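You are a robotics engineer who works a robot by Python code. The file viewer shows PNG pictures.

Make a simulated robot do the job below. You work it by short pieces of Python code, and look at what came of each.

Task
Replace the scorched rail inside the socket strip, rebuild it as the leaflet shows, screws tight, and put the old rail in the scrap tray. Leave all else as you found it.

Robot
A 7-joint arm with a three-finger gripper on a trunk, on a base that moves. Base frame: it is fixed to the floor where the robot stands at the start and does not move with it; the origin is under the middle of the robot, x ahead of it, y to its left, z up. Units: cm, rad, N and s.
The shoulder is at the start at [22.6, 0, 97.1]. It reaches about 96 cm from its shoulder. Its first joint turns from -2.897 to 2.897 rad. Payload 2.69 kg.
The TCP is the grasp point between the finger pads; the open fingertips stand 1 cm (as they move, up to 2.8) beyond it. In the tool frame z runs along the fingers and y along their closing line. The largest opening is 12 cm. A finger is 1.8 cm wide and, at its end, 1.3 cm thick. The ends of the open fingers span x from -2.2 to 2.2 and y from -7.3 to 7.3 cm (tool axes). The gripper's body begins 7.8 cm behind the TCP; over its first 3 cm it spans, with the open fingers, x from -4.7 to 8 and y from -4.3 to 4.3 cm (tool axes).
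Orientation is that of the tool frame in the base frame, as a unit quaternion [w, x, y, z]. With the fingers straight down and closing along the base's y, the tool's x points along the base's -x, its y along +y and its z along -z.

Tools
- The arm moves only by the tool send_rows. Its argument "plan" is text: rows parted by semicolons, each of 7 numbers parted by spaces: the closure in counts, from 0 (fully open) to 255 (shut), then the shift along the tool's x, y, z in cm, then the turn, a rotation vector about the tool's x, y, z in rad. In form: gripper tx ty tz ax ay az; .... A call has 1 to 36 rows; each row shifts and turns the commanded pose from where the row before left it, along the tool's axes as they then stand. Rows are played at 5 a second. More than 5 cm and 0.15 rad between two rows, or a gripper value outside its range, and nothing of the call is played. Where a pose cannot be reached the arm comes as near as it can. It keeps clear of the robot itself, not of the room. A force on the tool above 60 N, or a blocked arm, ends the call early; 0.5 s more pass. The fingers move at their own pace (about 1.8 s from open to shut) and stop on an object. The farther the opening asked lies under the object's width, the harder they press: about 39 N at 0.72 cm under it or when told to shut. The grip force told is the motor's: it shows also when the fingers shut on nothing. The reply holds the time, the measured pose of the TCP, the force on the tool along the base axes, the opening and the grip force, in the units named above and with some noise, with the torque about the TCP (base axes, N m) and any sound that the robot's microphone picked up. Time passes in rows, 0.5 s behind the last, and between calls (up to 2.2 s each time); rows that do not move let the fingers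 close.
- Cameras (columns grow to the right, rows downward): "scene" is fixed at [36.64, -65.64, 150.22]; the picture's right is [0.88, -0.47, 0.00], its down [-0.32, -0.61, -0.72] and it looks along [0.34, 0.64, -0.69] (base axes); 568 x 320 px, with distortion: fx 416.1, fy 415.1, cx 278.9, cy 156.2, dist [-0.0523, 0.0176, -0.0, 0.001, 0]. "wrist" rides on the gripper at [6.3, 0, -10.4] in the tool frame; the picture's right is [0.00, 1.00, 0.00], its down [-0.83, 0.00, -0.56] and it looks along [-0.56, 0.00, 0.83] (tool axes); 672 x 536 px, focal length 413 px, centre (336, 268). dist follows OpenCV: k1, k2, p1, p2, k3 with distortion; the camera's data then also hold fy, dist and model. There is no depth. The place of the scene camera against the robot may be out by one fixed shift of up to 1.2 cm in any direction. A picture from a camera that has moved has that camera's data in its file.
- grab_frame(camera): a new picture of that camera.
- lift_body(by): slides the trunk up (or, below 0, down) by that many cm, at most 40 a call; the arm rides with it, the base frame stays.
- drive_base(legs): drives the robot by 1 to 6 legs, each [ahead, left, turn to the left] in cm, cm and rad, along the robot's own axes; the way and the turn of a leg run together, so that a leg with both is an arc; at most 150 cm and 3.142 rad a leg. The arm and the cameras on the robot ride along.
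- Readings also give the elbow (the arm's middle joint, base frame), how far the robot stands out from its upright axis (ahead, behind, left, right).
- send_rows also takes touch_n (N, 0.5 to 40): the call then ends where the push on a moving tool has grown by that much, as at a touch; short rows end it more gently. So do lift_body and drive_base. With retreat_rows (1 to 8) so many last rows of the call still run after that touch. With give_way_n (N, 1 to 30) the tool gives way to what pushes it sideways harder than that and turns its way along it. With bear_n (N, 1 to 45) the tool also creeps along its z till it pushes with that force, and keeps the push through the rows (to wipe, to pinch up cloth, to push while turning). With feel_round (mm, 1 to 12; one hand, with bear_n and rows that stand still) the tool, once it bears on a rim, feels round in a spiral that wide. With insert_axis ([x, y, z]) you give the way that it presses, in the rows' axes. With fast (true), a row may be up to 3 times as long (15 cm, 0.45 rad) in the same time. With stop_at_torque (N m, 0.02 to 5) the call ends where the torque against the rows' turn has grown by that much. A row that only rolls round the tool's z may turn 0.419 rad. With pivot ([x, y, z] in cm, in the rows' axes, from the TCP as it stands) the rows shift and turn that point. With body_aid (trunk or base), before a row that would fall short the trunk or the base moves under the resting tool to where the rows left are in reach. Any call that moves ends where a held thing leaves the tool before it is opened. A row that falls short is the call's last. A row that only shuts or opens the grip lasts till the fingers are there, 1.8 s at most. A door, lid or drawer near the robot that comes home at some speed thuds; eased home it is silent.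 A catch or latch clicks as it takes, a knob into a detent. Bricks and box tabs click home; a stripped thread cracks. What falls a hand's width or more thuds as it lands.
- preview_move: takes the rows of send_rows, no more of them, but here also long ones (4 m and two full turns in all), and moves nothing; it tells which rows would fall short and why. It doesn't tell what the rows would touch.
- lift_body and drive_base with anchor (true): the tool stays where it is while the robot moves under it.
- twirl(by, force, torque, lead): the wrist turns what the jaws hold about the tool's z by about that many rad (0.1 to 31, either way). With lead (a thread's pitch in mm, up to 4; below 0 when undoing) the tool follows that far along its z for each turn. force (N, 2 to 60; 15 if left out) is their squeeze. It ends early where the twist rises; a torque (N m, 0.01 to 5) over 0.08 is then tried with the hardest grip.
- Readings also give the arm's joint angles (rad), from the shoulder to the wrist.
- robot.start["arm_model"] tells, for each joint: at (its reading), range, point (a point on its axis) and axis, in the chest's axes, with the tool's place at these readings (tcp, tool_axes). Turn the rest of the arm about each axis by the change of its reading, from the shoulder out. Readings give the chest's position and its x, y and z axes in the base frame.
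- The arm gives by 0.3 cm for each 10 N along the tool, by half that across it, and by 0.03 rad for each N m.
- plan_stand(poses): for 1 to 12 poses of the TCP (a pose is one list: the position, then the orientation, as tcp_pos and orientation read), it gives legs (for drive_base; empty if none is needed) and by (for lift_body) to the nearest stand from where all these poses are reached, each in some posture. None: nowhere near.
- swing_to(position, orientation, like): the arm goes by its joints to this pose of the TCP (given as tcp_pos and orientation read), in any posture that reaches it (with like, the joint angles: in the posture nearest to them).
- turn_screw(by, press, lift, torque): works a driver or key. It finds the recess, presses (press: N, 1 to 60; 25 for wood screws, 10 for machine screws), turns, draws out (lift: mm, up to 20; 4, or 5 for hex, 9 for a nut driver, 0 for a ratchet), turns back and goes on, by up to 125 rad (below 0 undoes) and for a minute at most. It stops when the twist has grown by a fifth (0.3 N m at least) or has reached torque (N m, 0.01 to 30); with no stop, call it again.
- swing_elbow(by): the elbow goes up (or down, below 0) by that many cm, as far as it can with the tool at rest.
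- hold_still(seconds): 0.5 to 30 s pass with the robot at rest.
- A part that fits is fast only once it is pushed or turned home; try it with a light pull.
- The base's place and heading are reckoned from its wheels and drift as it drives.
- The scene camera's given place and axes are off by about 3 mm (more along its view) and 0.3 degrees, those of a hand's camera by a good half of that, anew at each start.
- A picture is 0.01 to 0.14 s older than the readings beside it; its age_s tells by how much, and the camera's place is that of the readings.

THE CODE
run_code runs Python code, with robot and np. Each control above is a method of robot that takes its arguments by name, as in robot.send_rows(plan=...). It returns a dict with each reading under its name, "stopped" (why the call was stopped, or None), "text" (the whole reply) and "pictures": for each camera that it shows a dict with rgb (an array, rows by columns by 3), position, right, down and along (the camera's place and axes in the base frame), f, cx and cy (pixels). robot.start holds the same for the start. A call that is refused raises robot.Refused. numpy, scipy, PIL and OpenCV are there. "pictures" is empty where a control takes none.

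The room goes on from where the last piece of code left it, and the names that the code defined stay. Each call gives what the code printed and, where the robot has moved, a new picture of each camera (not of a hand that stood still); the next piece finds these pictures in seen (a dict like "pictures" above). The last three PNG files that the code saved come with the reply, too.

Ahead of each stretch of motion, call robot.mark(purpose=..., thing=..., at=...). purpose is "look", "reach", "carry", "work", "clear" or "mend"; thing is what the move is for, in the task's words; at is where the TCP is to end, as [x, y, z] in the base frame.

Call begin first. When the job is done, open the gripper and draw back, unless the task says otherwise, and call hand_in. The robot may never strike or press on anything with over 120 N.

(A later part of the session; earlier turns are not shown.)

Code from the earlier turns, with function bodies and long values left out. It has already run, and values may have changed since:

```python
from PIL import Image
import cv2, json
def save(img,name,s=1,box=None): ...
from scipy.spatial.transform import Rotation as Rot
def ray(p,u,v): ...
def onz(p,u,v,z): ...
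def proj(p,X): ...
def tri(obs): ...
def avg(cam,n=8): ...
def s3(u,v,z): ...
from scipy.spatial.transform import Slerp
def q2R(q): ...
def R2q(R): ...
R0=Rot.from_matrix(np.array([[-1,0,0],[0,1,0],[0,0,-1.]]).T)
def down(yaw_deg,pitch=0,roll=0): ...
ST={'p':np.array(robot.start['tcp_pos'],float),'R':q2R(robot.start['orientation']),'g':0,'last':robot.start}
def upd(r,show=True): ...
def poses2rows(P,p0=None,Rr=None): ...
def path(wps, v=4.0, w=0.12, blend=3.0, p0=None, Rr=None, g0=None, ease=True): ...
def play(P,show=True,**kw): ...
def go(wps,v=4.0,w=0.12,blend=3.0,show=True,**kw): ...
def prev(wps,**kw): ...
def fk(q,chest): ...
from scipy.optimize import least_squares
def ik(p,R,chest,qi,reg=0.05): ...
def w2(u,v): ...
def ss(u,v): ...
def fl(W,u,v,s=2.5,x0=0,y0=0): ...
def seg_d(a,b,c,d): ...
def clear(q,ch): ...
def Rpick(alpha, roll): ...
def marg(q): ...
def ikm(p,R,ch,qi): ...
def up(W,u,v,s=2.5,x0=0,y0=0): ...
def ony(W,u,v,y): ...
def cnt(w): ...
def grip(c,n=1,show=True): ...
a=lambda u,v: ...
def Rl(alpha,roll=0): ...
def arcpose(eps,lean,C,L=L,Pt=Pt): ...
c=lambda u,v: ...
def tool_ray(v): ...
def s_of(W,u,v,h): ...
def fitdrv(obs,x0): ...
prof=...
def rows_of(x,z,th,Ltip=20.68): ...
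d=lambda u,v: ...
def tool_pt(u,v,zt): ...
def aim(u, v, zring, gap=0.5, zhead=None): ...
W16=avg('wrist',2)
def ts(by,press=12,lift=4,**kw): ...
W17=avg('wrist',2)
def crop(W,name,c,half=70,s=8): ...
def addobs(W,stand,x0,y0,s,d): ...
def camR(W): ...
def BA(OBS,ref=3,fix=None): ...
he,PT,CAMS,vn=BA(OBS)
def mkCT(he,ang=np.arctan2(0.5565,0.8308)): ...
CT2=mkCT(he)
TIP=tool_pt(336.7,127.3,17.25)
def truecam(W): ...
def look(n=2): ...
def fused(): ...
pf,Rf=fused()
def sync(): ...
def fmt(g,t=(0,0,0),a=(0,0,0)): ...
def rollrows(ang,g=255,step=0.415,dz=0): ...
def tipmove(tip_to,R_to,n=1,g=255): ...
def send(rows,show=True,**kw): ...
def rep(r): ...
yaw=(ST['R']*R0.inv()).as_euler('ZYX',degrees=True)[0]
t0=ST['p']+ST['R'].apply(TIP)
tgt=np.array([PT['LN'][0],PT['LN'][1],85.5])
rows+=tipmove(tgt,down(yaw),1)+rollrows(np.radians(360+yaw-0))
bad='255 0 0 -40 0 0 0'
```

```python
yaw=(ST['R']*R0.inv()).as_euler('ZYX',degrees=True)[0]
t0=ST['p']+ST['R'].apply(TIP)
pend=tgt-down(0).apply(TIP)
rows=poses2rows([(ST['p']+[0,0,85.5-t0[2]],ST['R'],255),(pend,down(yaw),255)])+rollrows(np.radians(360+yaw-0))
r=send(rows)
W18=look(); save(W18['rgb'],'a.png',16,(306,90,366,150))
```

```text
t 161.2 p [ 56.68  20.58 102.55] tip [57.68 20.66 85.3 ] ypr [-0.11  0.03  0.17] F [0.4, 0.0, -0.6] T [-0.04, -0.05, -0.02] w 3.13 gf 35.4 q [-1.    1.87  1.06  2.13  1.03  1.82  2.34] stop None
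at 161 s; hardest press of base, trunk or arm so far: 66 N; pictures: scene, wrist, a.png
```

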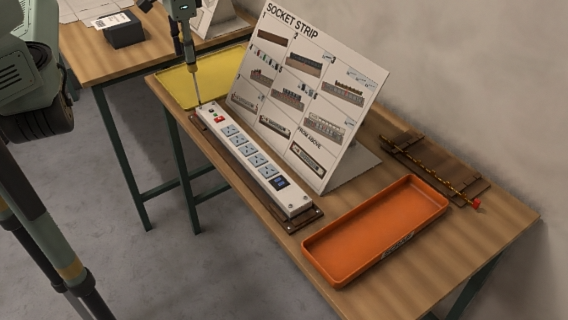

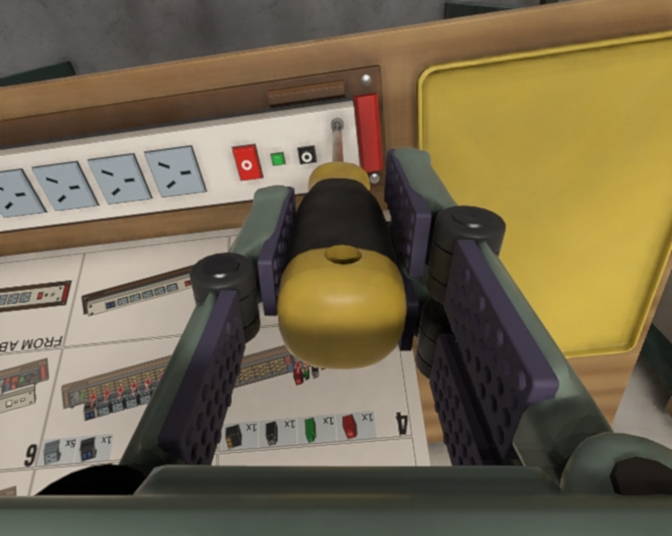

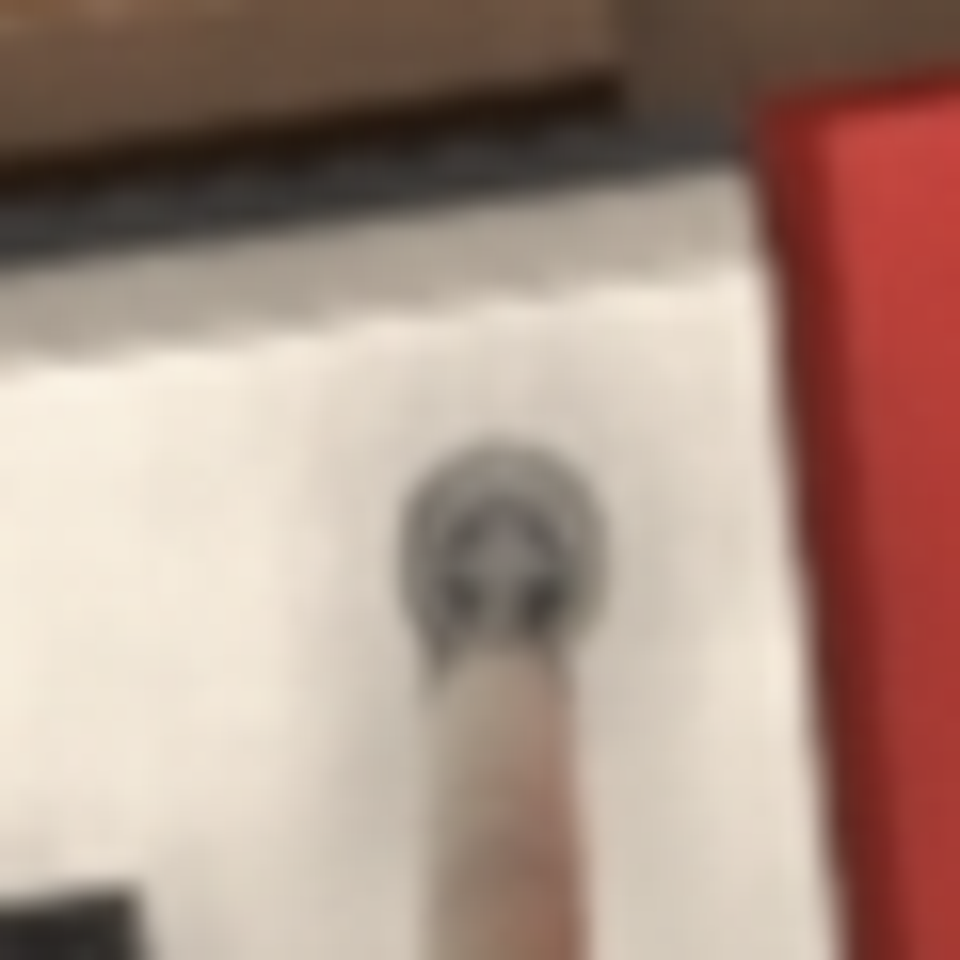

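```python
r=send([fmt(255,(0,0,0.6)),fmt(255,(0,0,0.3)),fmt(255,(0,0,0.25)),fmt(255),fmt(255),fmt(255)])
W19=look(); save(W19['rgb'],'a.png',16,(306,90,366,150))
```

```text
t 162.4 p [ 56.7   20.69 101.7 ] tip [57.7  20.78 84.45] ypr [0.14 0.03 0.18] F [-1.04, 0.3, 4.71] T [-0.02, 0.13, 0.02] w 3.13 gf 35.2 q [-1.    1.86  1.07  2.14  1.05  1.81  2.33] stop None
at 162 s; hardest press of base, trunk or arm so far: 66 N; pictures: scene, wrist, a.png
```

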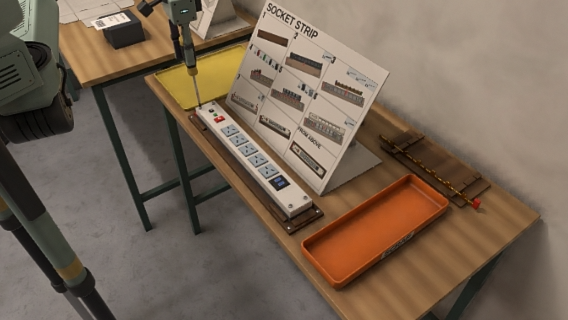

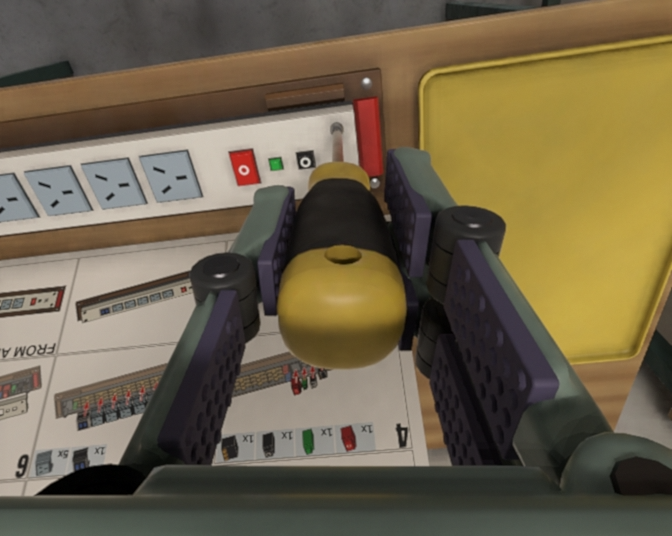

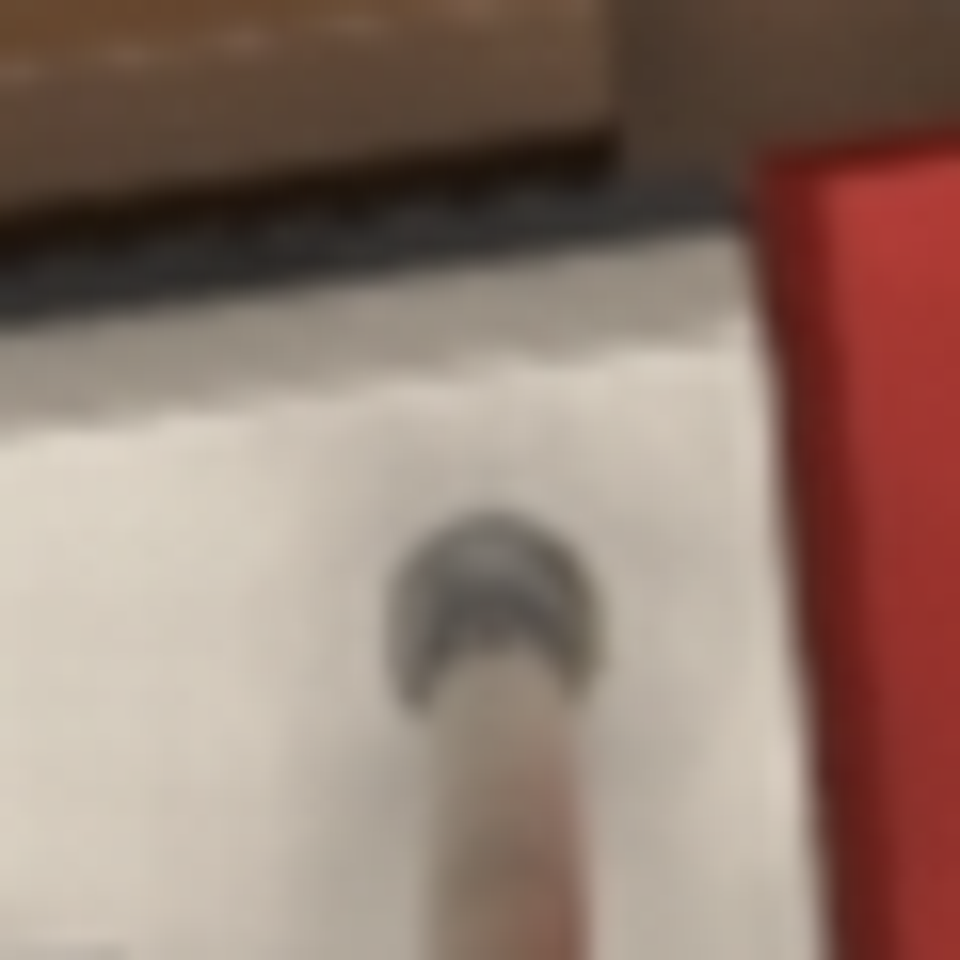

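```python
robot.mark(purpose='mend',thing='screwdriver upright in the fingers',at=[57.5,20.65,101.7])
r=send([fmt(255,(0,0,0.25))]+[fmt(255,(-0.23,0,0))]*4+[fmt(255)]*3)
W20=look(); save(W20['rgb'],'a.png',16,(306,90,366,150))
```

```text
t 164.1 p [ 57.5   20.64 101.71] tip [58.44 20.75 84.45] ypr [0.09 0.19 0.25] F [-1.86, 0.34, 12.72] T [-0.01, 0.21, -0.01] w 3.13 gf 35.9 q [-0.98  1.86  1.09  2.12  1.06  1.81  2.34] stop None
at 164 s; hardest press of base, trunk or arm so far: 66 N; pictures: scene, wrist, a.png
```

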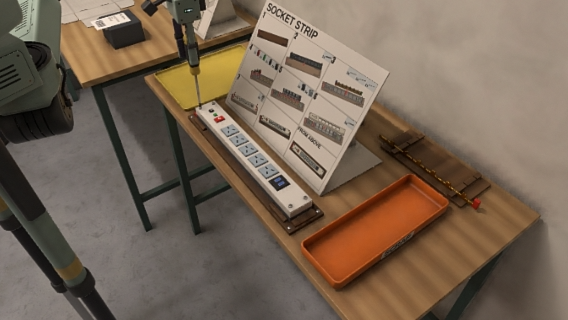

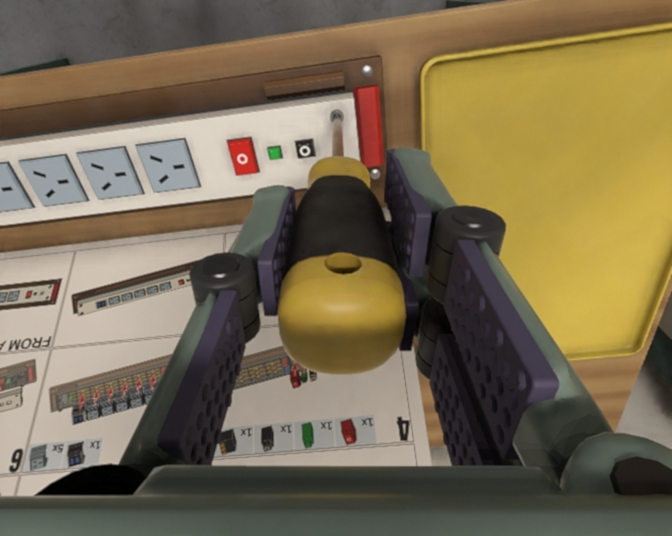

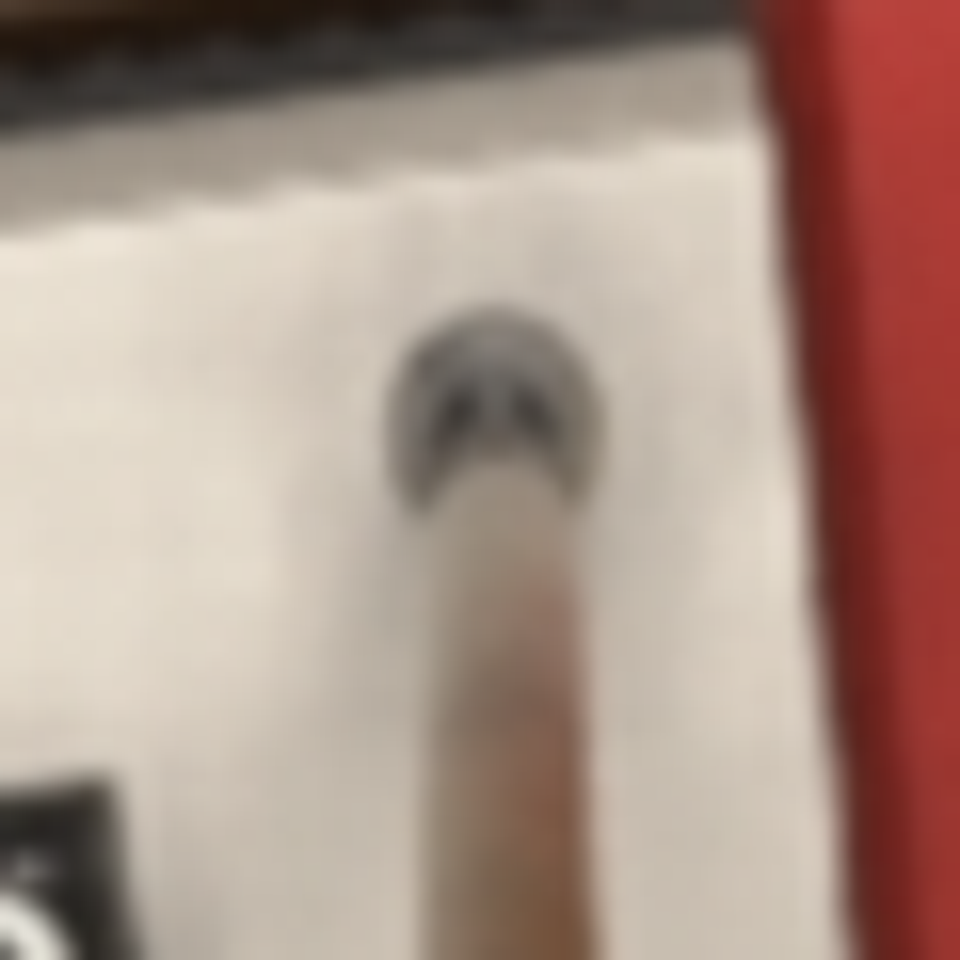

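```python
t_=tool_pt(336.5,115.85,17.13); TIP=np.array([t_[0],t_[1],17.25]); print(TIP)
robot.mark(purpose='work',thing='near left screw (undo)',at=[57.5,20.65,101.8])
r=send([fmt(255,(0.12,0,-0.06))]+rollrows(-4.712,dz=-0.05)+[fmt(255)]*3,pivot=list(TIP))
W21=look(); save(W21['rgb'],'a.png',16,(306,90,366,150))
```

```text
[-0.25  0.02 17.25]
t 167.7 p [ 57.82  21.01 101.77] tip [57.82 20.75 84.52] ypr [-90.03  -0.05  -0.06] F [-0.37, -0.06, 12.01] T [-0.06, 0.08, -0.02] w 3.13 gf 35.9 q [-1.04  1.98  1.15  2.11  1.    1.69 -2.29] stop None
at 168 s; hardest press of base, trunk or arm so far: 66 N; pictures: scene, wrist, a.png
```

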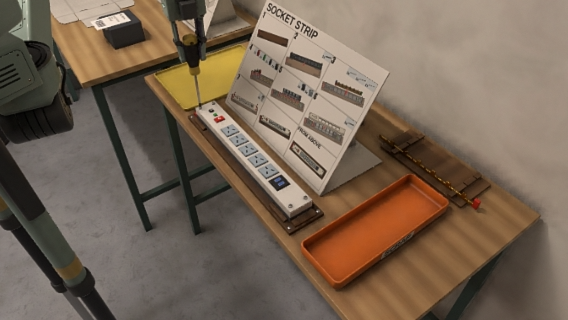

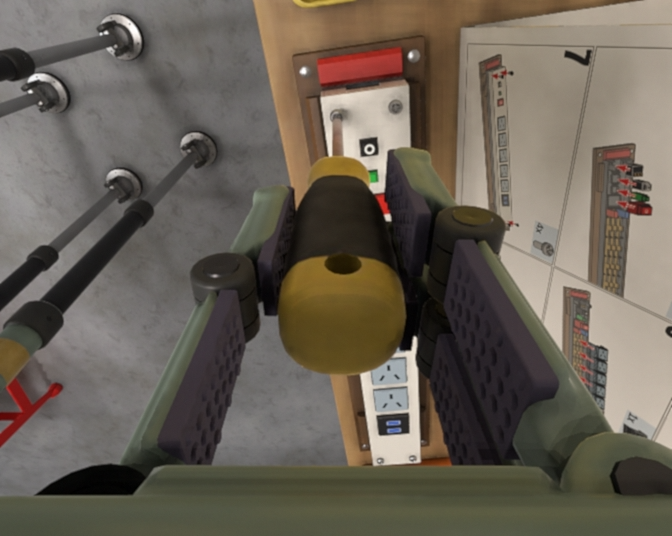

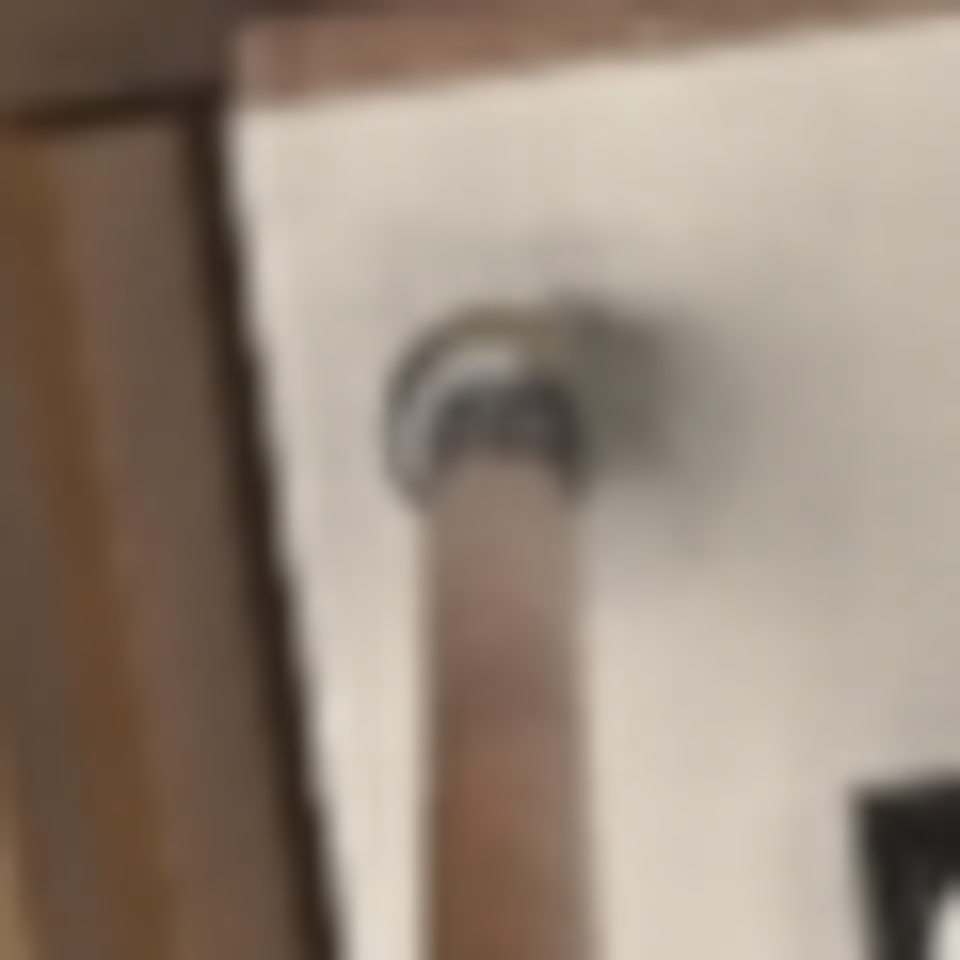

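```python
def knob(W):
    im=W['rgb'][140:185,331:346].mean(1); y=(im[:,0]+im[:,1])/2-im[:,2]   # yellowness
    s=y/(im.mean(1)+5); hi=np.percentile(s,90); lo=np.median(s[:6]); th=(hi+lo)/2
    i=np.argmax(s>th); return round(140+i-1+(th-s[i-1])/(s[i]-s[i-1]+1e-9),2)
print([knob(W) for W in (W16,W17,W19,W20,W21)])
LOG=[]
def cycle(sign=-1,Fwant=9,rise=0.08,liftc=0.42,show=True):
    F=ST['last'].get('mean force',ST['last']['wrist_force'])[2]+1.0
    upz=liftc+0.03*max(F,0); dn=liftc+0.03*Fwant
    rows=[fmt(255,(0,0,-upz))]+[fmt(255)]+rollrows(-sign*4.712)+[fmt(255,(0,0,dn*0.55)),fmt(255,(0,0,dn*0.45))]+rollrows(sign*4.712,dz=sign*rise)+[fmt(255)]*3
    r=send(rows,show=False,pivot=list(TIP)); W=look(1)
    tip=ST['p']+ST['R'].apply(TIP); F2=r['mean force']
    print('t',r['time_s'],'tip',tip,'F',F2,'rose %.3f'%(rise+0.03*(F2[2]+1-Fwant)*(1 if sign<0 else -1)),'T',r['torque'],'knob',knob(W),'q',np.array(r['joint angles'])[[0,1,6]],r['stopped'],[l for l in r['text'].split('\n') if 'sound' in l or 'heard' in l or 'leant' in l])
    return r,W
for i in range(3):
    r,W=cycle()
    if r['stopped'] or abs(knob(W)-knob(W21))>1.0: break
save(W['rgb'],'a.png',16,(306,90,366,150))
```

```text
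[np.float64(152.74), np.float64(161.77), np.float64(161.89), np.float64(156.75), np.float64(156.51)]
t 174.0 tip [57.79 20.76 84.53] F [-0.71, 0.1, 4.56] rose -0.023 T [-0.06, 0.07, 0.03] knob 156.44 q [-1.04  1.98 -2.29] None []
t 180.3 tip [57.76 20.75 84.49] F [-0.31, -0.48, 5.18] rose -0.005 T [-0.13, 0.0, -0.01] knob 156.47 q [-1.06  2.   -2.28] None []
t 186.6 tip [57.76 20.78 84.43] F [-1.14, 1.08, 0.81] rose -0.136 T [0.0, -0.02, -0.01] knob 166.3 q [-1.04  1.98 -2.15] stopped in row 30: the held thing left the tool; the commanded pose is now the measured one []
at 187 s; hardest press of base, trunk or arm so far: 66 N; pictures: scene, wrist, a.png
```

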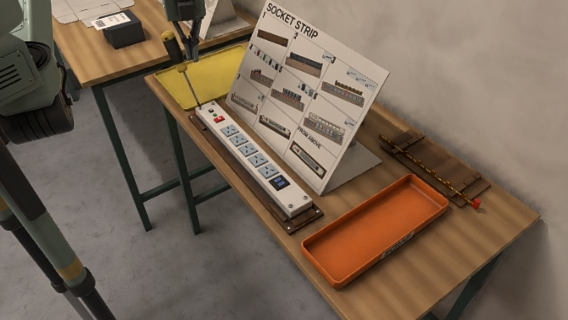

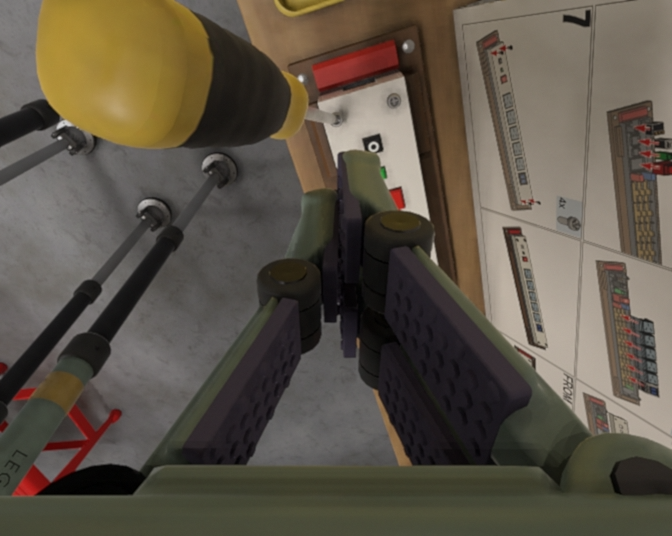

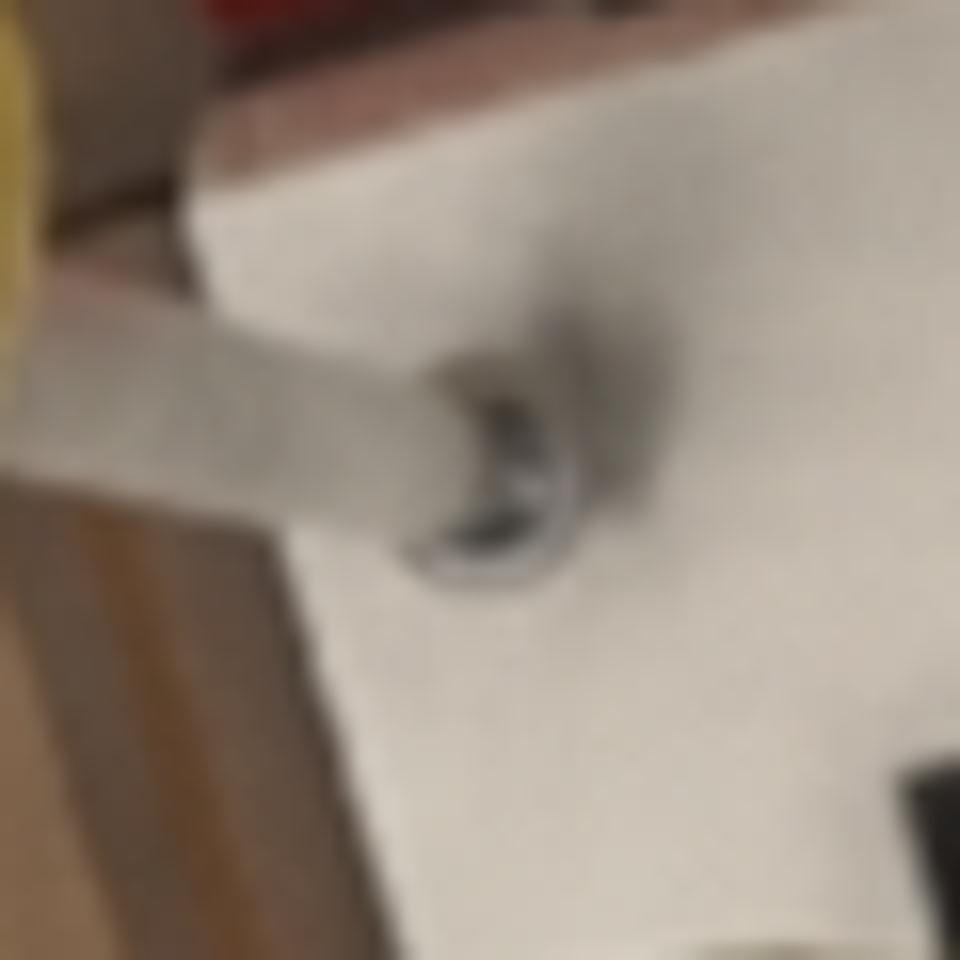

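```python
print(r['text'])
Wa=W; Wb=look(2); Sb=avg('scene',3)
print(np.abs(Wa['rgb']-Wb['rgb']).mean(), Wb.get('age_s'))
save(Wb['rgb'],'a.png',3,(0,0,460,300)); save(Sb['rgb'],'b.png',10,(140,10,250,130)); save(Wa['rgb'],'c.png',3,(0,0,460,300))
```

```text
time_s: 186.6
tcp_pos: [57.78, 20.99, 101.71]
orientation: [-0.002, 0.758, 0.653, 0.0]
wrist_force: [-0.1, -1.0, 0.0]
mean force: [-1.14, 1.08, 0.81]
torque: [0.0, -0.02, -0.01]
gripper_width: 0.01
grip_force: 29.0
joint angles: [-1.04, 1.979, 1.15, 2.107, 1.005, 1.696, -2.152]
elbow: [29.61, 42.31, 118.96]
joints allow a turn about the tool's z of: [5.236, -0.873]
trunk travel left (down, up): [-61.1, 0.2]
robot x, y, heading: [3.41, 0.04, 0.466]
stands out: [63.7, 30.6, 33.0, 30.6]
chest position: [14.84, 5.68, 103.41]
chest axes: [[0.8957, 0.4447, 0.0], [-0.4447, 0.8957, 0.0], [0.0, 0.0, 1.0]]
hardest press of base, trunk or arm so far: 66 N
stops so far: 1
stopped in row 30: the held thing left the tool; the commanded pose is now the measured one
5.003986299899313 0.027
at 187 s; hardest press of base, trunk or arm so far: 66 N; pictures: a.png, b.png, c.png
```

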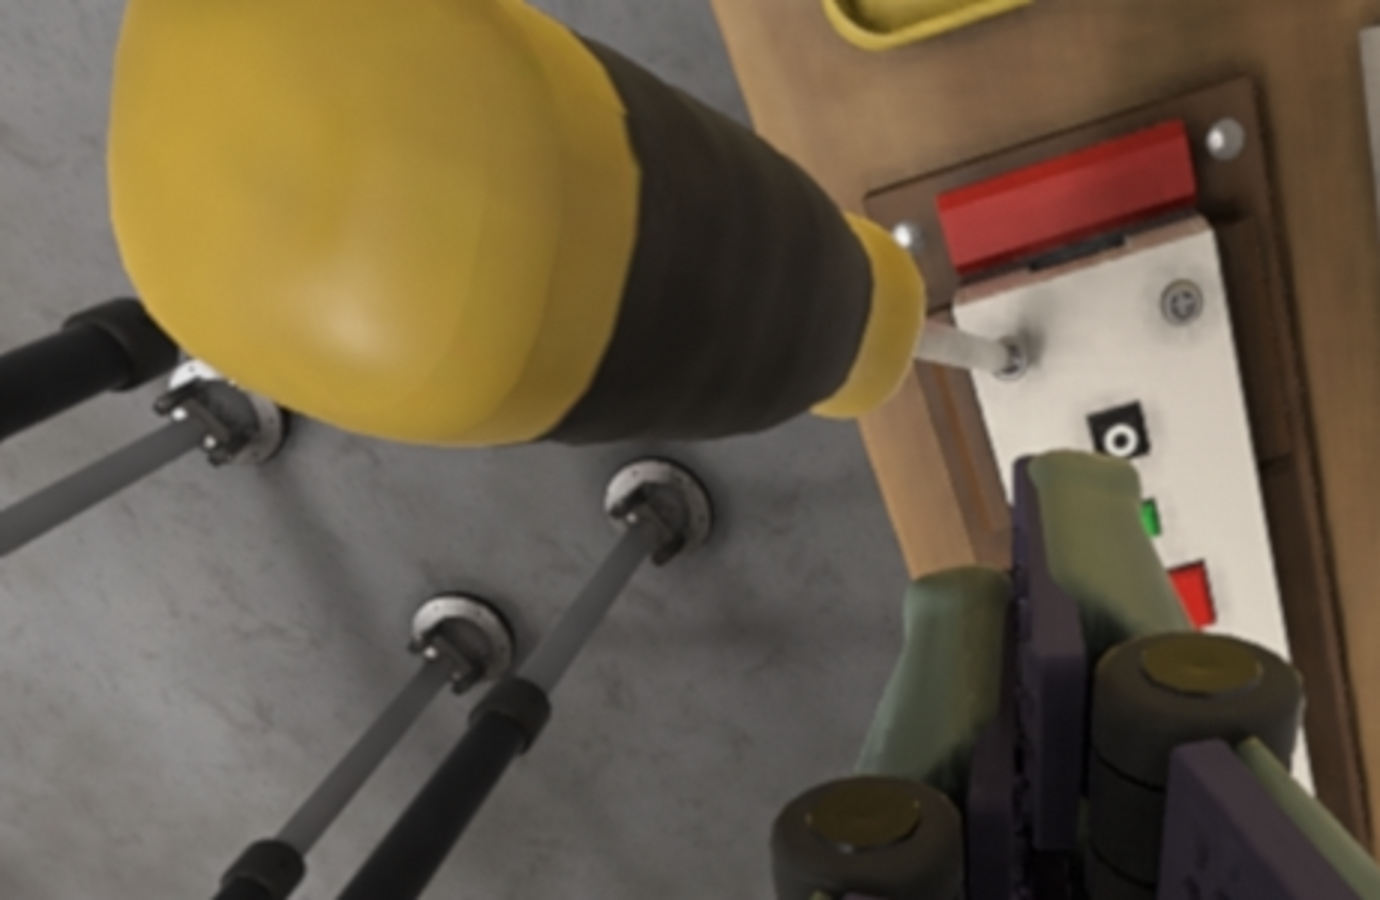

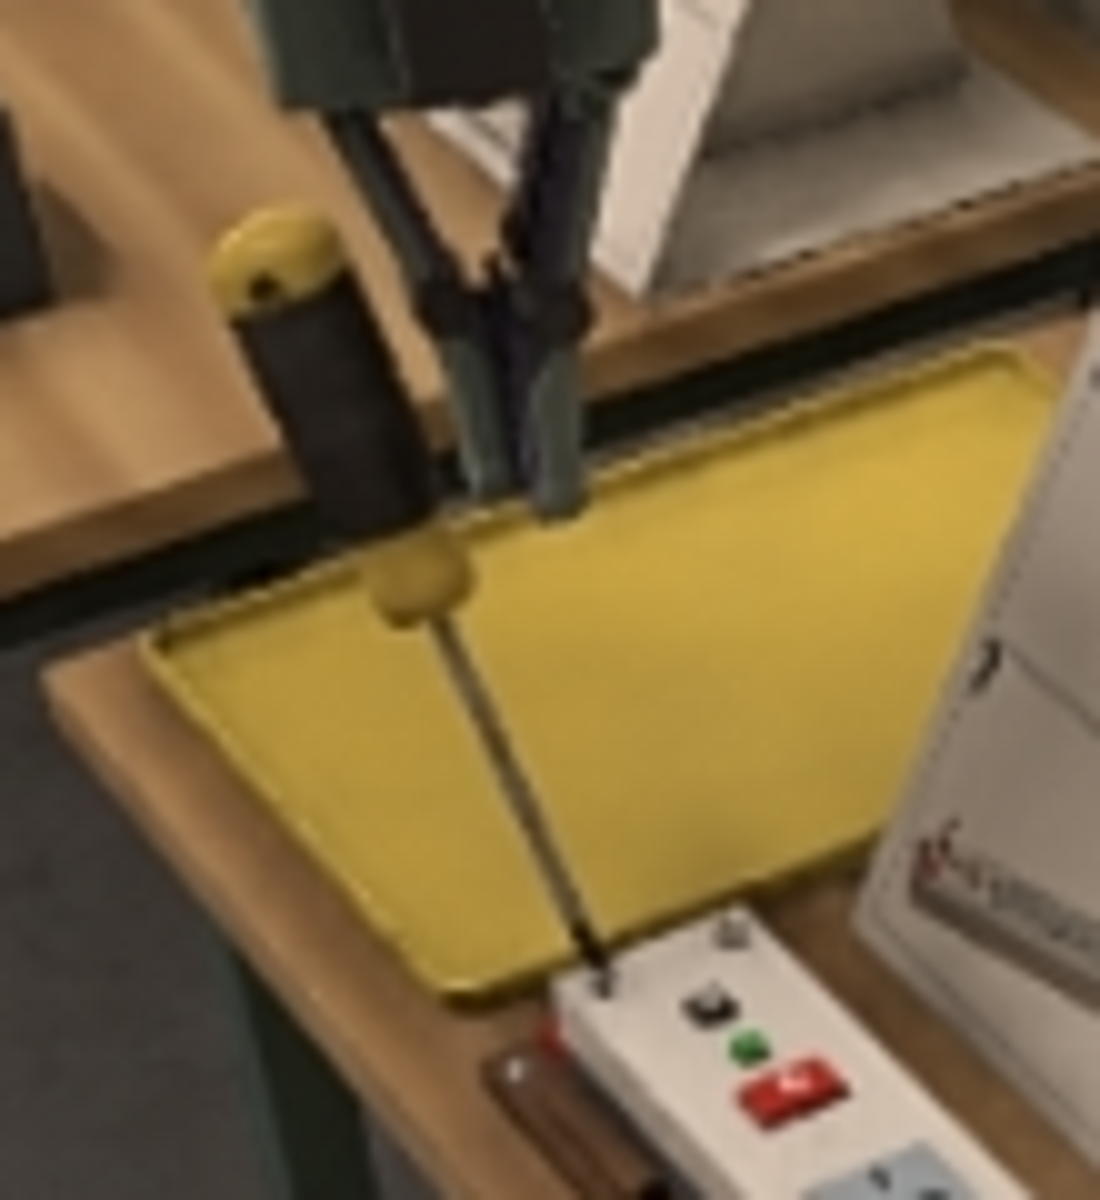

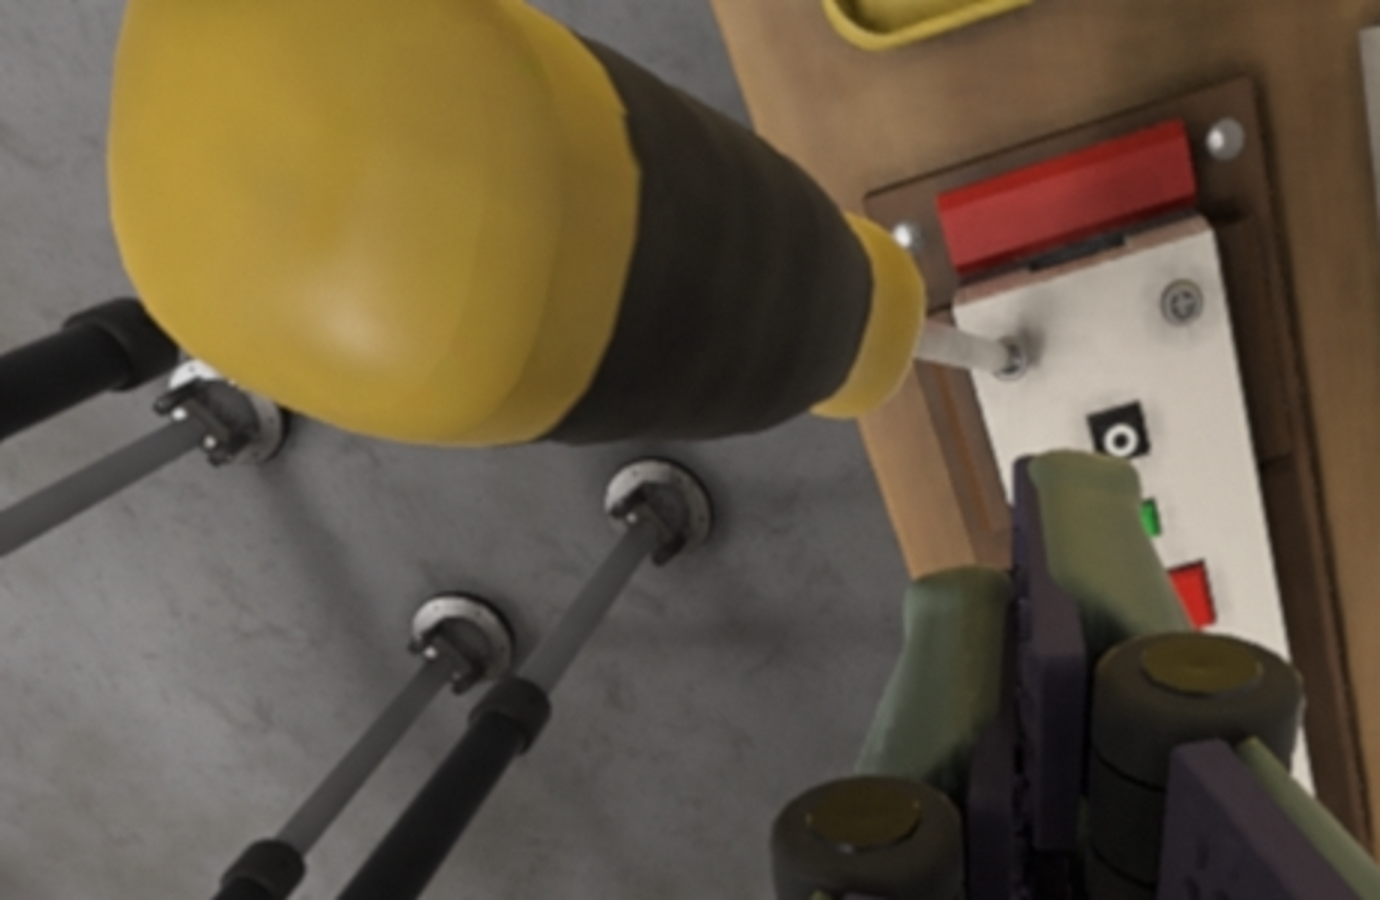

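```python
print(Wa.get('age_s'),Wb.get('age_s'),[robot.grab_frame(camera='wrist')['pictures']['wrist']['age_s'] for i in range(4)])
from scipy.spatial import ConvexHull
def ringpts(s,h,n=2.8,m=48):
    t=np.linspace(0,2*np.pi,m,endpoint=False); c,s_=np.cos(t),np.sin(t); rr=h/(np.abs(c)**n+np.abs(s_)**n)**(1/n)
    return np.c_[rr*c,rr*s_,np.full(m,s)]
LD=20.75
def drv_parts(n=2.8):
    return [np.vstack([ringpts(s,h,n) for s,h in prof if s<=7.9]),np.vstack([ringpts(s,h,n) for s,h in prof if s>=7.8]),np.vstack([ringpts(10.3,0.28,2),ringpts(LD-1.5,0.28,2)])]
def sd_hull(P2,q):
    H=ConvexHull(P2); return np.max(q@H.equations[:,:2].T+H.equations[:,2],axis=1)
def drv_world(tip,R,P): return tip+R.apply(P-[0,0,LD])
sil=np.array([(128,0),(112,80),(108,160),(120,255),(160,325),(230,385),(320,428),(400,443),(480,447),(540,442),(520,0),(585,38),(680,88),(760,135),(820,190),(640,442),(720,437),(790,420)],float)
kn=np.array([(880,225),(915,265),(926,305),(915,355),(895,392),(860,415)],float); sh=np.array([(930,319),(1000,340),(920,359),(985,371)],float)
rg=np.array([(600,58),(625,108),(641,175),(625,290),(590,390),(555,430)],float)
px=lambda A:(A+.5)/3-.5
# camera in the strip's frame from fixed features
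def pnp(W,pts):
    def mk(x):
        Rm=Rot.from_rotvec(x[3:]).as_matrix()@camR(W); o=dict(W); o.update(position=W['position']+x[:3],right=Rm[:,0],down=Rm[:,1],along=Rm[:,2]); return o
    def f(x): return np.r_[x[:3]/0.06,x[3:]/0.002,np.concatenate([(proj(mk(x),X)-uv)/0.4 for X,uv in pts])]
    s=least_squares(f,np.zeros(6)); print('pnp',s.x[:3],np.degrees(s.x[3:]),'rms',np.sqrt(np.mean(s.fun[6:]**2))*.4); return mk(s.x)
Wc=pnp(Wb,[(PT[k],px(np.array(uv,float))) for k,uv in dict(ring=(1120,439),LF=(1181,302),cf=(1212,229),cn=(952,307),rf=(1225,139),bn=(865,197),bf=(1251,79)).items()])
def res(x,n=2.8):
    tip=x[:3]; R=Rot.from_rotvec([x[3],x[4],0])*Rot.from_euler('z',x[5])*R0; parts=drv_parts(n)
    out=[sd_hull(proj(Wc,drv_world(tip,R,P)),px(q)) for P,q in zip(parts,(sil,kn,sh))]
    out[2]=out[2]*3
    out.append(sd_hull(proj(Wc,drv_world(tip,R,ringpts(1.87,1.55,n))),px(rg)))
    out.append((tip-[57.8,20.7,84.5])/[.3,.3,.15]*1.5)
    return np.concatenate(out)
best=None
for n in (2.5,2.8,3.2):
  for roll in (0,0.5,1.0):
    s=least_squares(res,[57.8,20.7,84.5,-0.28,-0.2,roll],args=(n,))
    if best is None or s.cost<best[0].cost: best=(s,n)
s,n=best; x=s.x; RD=Rot.from_rotvec([x[3],x[4],0])*Rot.from_euler('z',x[5])*R0; TD=x[:3]
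print(n,x,'rms',np.sqrt(np.mean(s.fun**2)),'axis',RD.apply([0,0,1]),'tilt',np.degrees(np.hypot(x[3],x[4])),'butt',TD-RD.apply([0,0,LD]))
def overlay(W,name,s,box,polys,off=(0,0)):
    im=np.array(Image.fromarray(W['rgb'].astype(np.uint8)).crop(box).resize(((box[2]-box[0])*s,(box[3]-box[1])*s),Image.BICUBIC))
    for P in polys:
        q=(proj(W,P)+off-[box[0],box[1]]+.5)*s-.5; H=ConvexHull(q); cv2.polylines(im,[q[H.vertices].round().astype(np.int32)],True,(0,255,255),1)
    Image.fromarray(im).save(name)
polys=[drv_world(TD,RD,P) for P in drv_parts(n)]
overlay(Wc,'a.png',3,(0,0,460,300),polys)
offs=np.array([212.8,102.9])-proj(Sb,PT['LF']+[0,0,.2]); print(offs)
overlay(Sb,'b.png',10,(140,10,250,130),polys,offs)
```

```text
0.027 0.027 [0.027, 0.027, 0.027, 0.027]
pnp [0.06 0.02 0.02] [-0.02  0.01  0.16] rms 0.4014575161105393
2.5 [57.85 20.66 85.01 -0.32 -0.17 -0.4 ] rms 2.6510539346541875 axis [ 0.17 -0.31 -0.94] tilt 20.644858796997188 butt [ 54.32  27.07 104.43]
[ 4.52 -1.72]
at 187 s; hardest press of base, trunk or arm so far: 66 N; pictures: a.png, b.png
```

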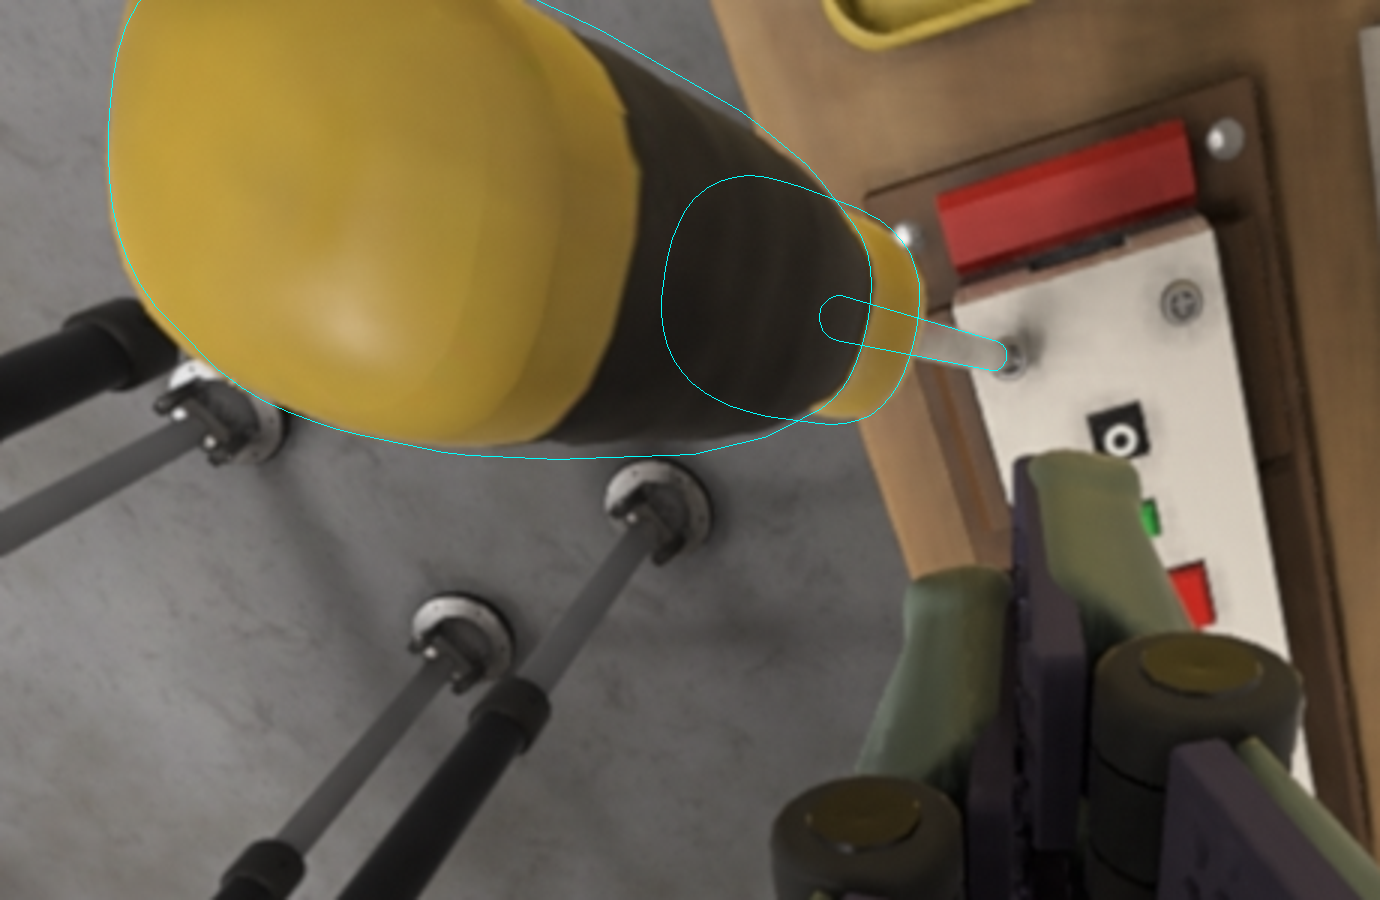

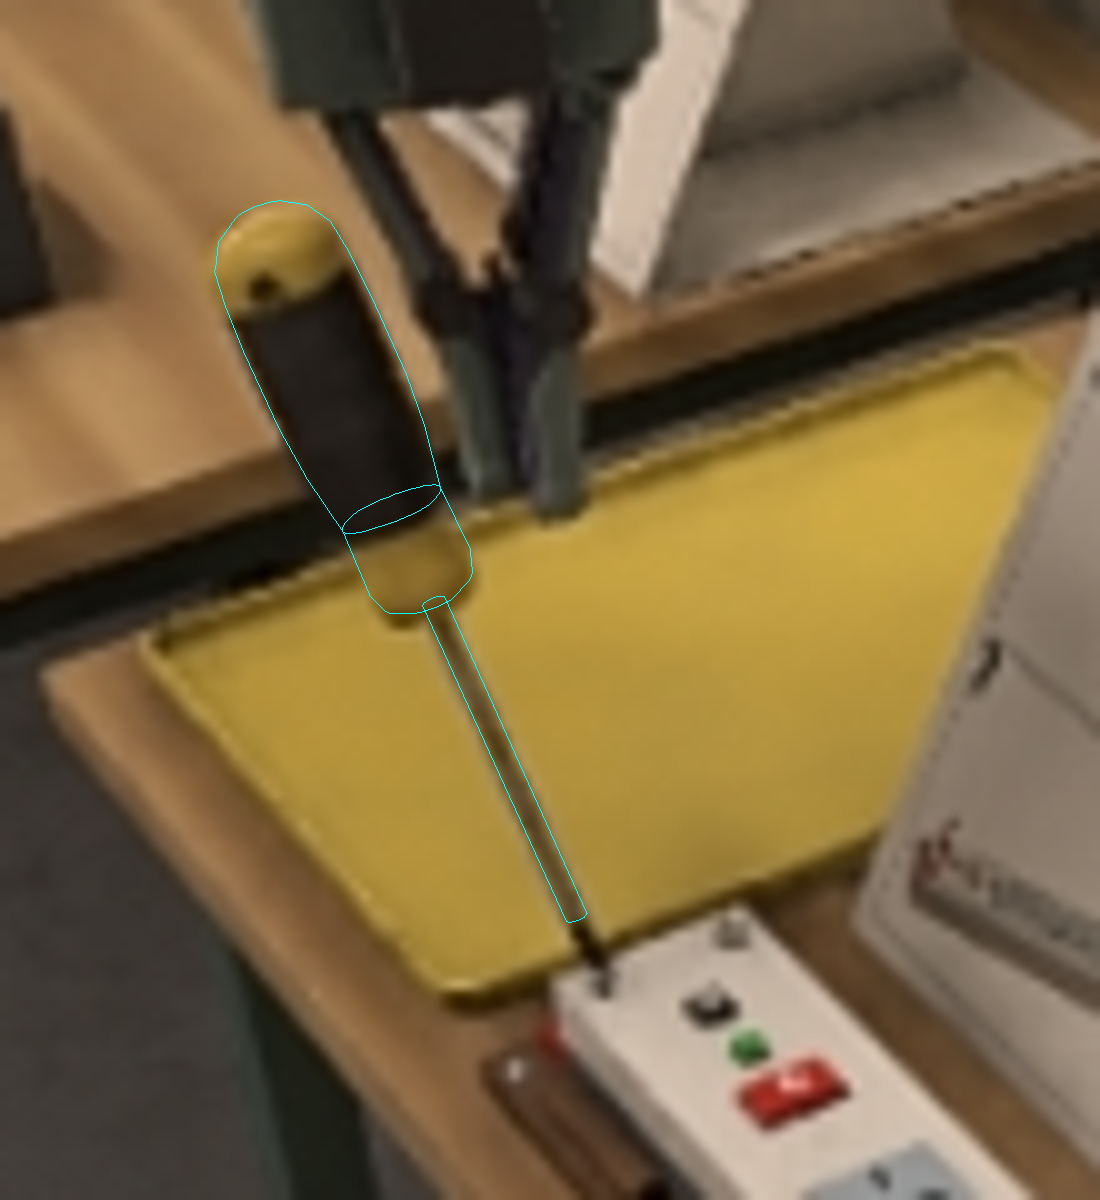

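```python
prof0=prof.copy()
def res2(x):
    global prof
    prof=prof0.copy(); prof[2:8,1]+=x[7:13]; prof[8:12,1]+=x[13]; prof[8:,0]+=x[14]
    o=res(x[:6],x[6]); 
    tip=x[:3]; R=Rot.from_rotvec([x[3],x[4],0])*Rot.from_euler('z',x[5])*R0
    o[-9:-3]=sd_hull(proj(Wc,drv_world(tip,R,ringpts(1.87+x[15],prof[4,1],x[6]))),px(rg))
    return np.r_[o,(x[6]-2.8)/0.4,x[7:14]/0.08,x[14]/.2,x[15]/.1]
s=least_squares(res2,np.r_[57.85,20.66,84.6,-0.32,-0.17,-0.4,2.7,np.zeros(9)]); x=s.x; res2(x); nexp=x[6]
RD=Rot.from_rotvec([x[3],x[4],0])*Rot.from_euler('z',x[5])*R0; TD=x[:3]
print(x,'rms',np.sqrt(np.mean(s.fun**2)),'axis',RD.apply([0,0,1]),'butt',TD-RD.apply([0,0,LD])); print(prof.T)
polys=[drv_world(TD,RD,P) for P in drv_parts(nexp)]
overlay(Wc,'a.png',3,(0,0,460,300),polys)
for k in range(4):
    Rk=RD*Rot.from_euler('z',k*90,degrees=True); hole=drv_world(TD,Rk,np.array([1.55,0,1.5]))
    print(k,(Rk*R0.inv()).as_euler('ZYX',degrees=True),'hole px',(proj(Sb,hole)+offs-[140,10]+.5)*10)
qn=np.array(ST['last']['joint angles'])
def ikh(p,R,ch,hd,qi):
    Rz=Rot.from_euler('z',-hd); q,e=ikm(Rz.apply(np.array(p)-ch)+ch,Rz*R,ch,qi); return q,round(e,2)
for b in [(0,0),(-2,10),(-1,13)]:
    ch=np.array(ST['last']['chest position'])+[b[0],b[1],0]
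    for k in (1,):
        Rk=RD*Rot.from_euler('z',k*90,degrees=True)
        print(b,k,ikh(TD-RD.apply([0,0,LD+4]),Rk,ch,0.466,qn))
    print('  right screws',ikh([67,-18.5,102],down(0),ch,0.466,np.r_[qn[:6],2]))
```

```text
[58.06 20.48 84.66 -0.32 -0.19 -0.39  2.71  0.18  0.12  0.   -0.05 -0.07 -0.04 -0.05  0.21  0.17] rms 1.0621254057996523 axis [ 0.19 -0.32 -0.93] butt [ 54.12  27.05 103.94]
[[ 0.05  0.17  0.5   1.05  1.87  3.    5.    6.3   8.03  8.91  9.71 10.21 10.51]
 [ 0.01  0.55  1.28  1.55  1.55  1.55  1.53  1.46  1.2   1.2   1.26  1.1   0.6 ]]
0 [-20.49 -17.27 -13.31] hole px [218.74 307.12]
1 [-114.51  -12.7    17.71] hole px [289.83 267.61]
2 [159.51  17.27  13.31] hole px [337.61 263.06]
3 [ 65.49  12.7  -17.71] hole px [265.92 303.12]
(0, 0) 1 (array([-1.34,  1.77,  0.95,  2.02,  0.86,  1.71, -1.63]), np.float64(0.0))
  right screws (array([0.21, 1.93, 1.36, 1.55, 1.2 , 1.78, 1.77]), np.float64(0.0))
(-2, 10) 1 (array([-1.13,  1.76,  0.88,  2.14,  0.88,  1.65, -1.95]), np.float64(0.0))
  right screws (array([0.53, 1.94, 1.48, 1.2 , 1.25, 1.79, 1.83]), np.float64(0.0))
(-1, 13) 1 (array([-1.11,  1.78,  0.85,  2.2 ,  0.86,  1.61, -2.04]), np.float64(0.0))
  right screws (array([0.62, 1.94, 1.5 , 1.12, 1.26, 1.79, 1.82]), np.float64(0.0))
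at 187 s; hardest press of base, trunk or arm so far: 66 N; pictures: a.png
```

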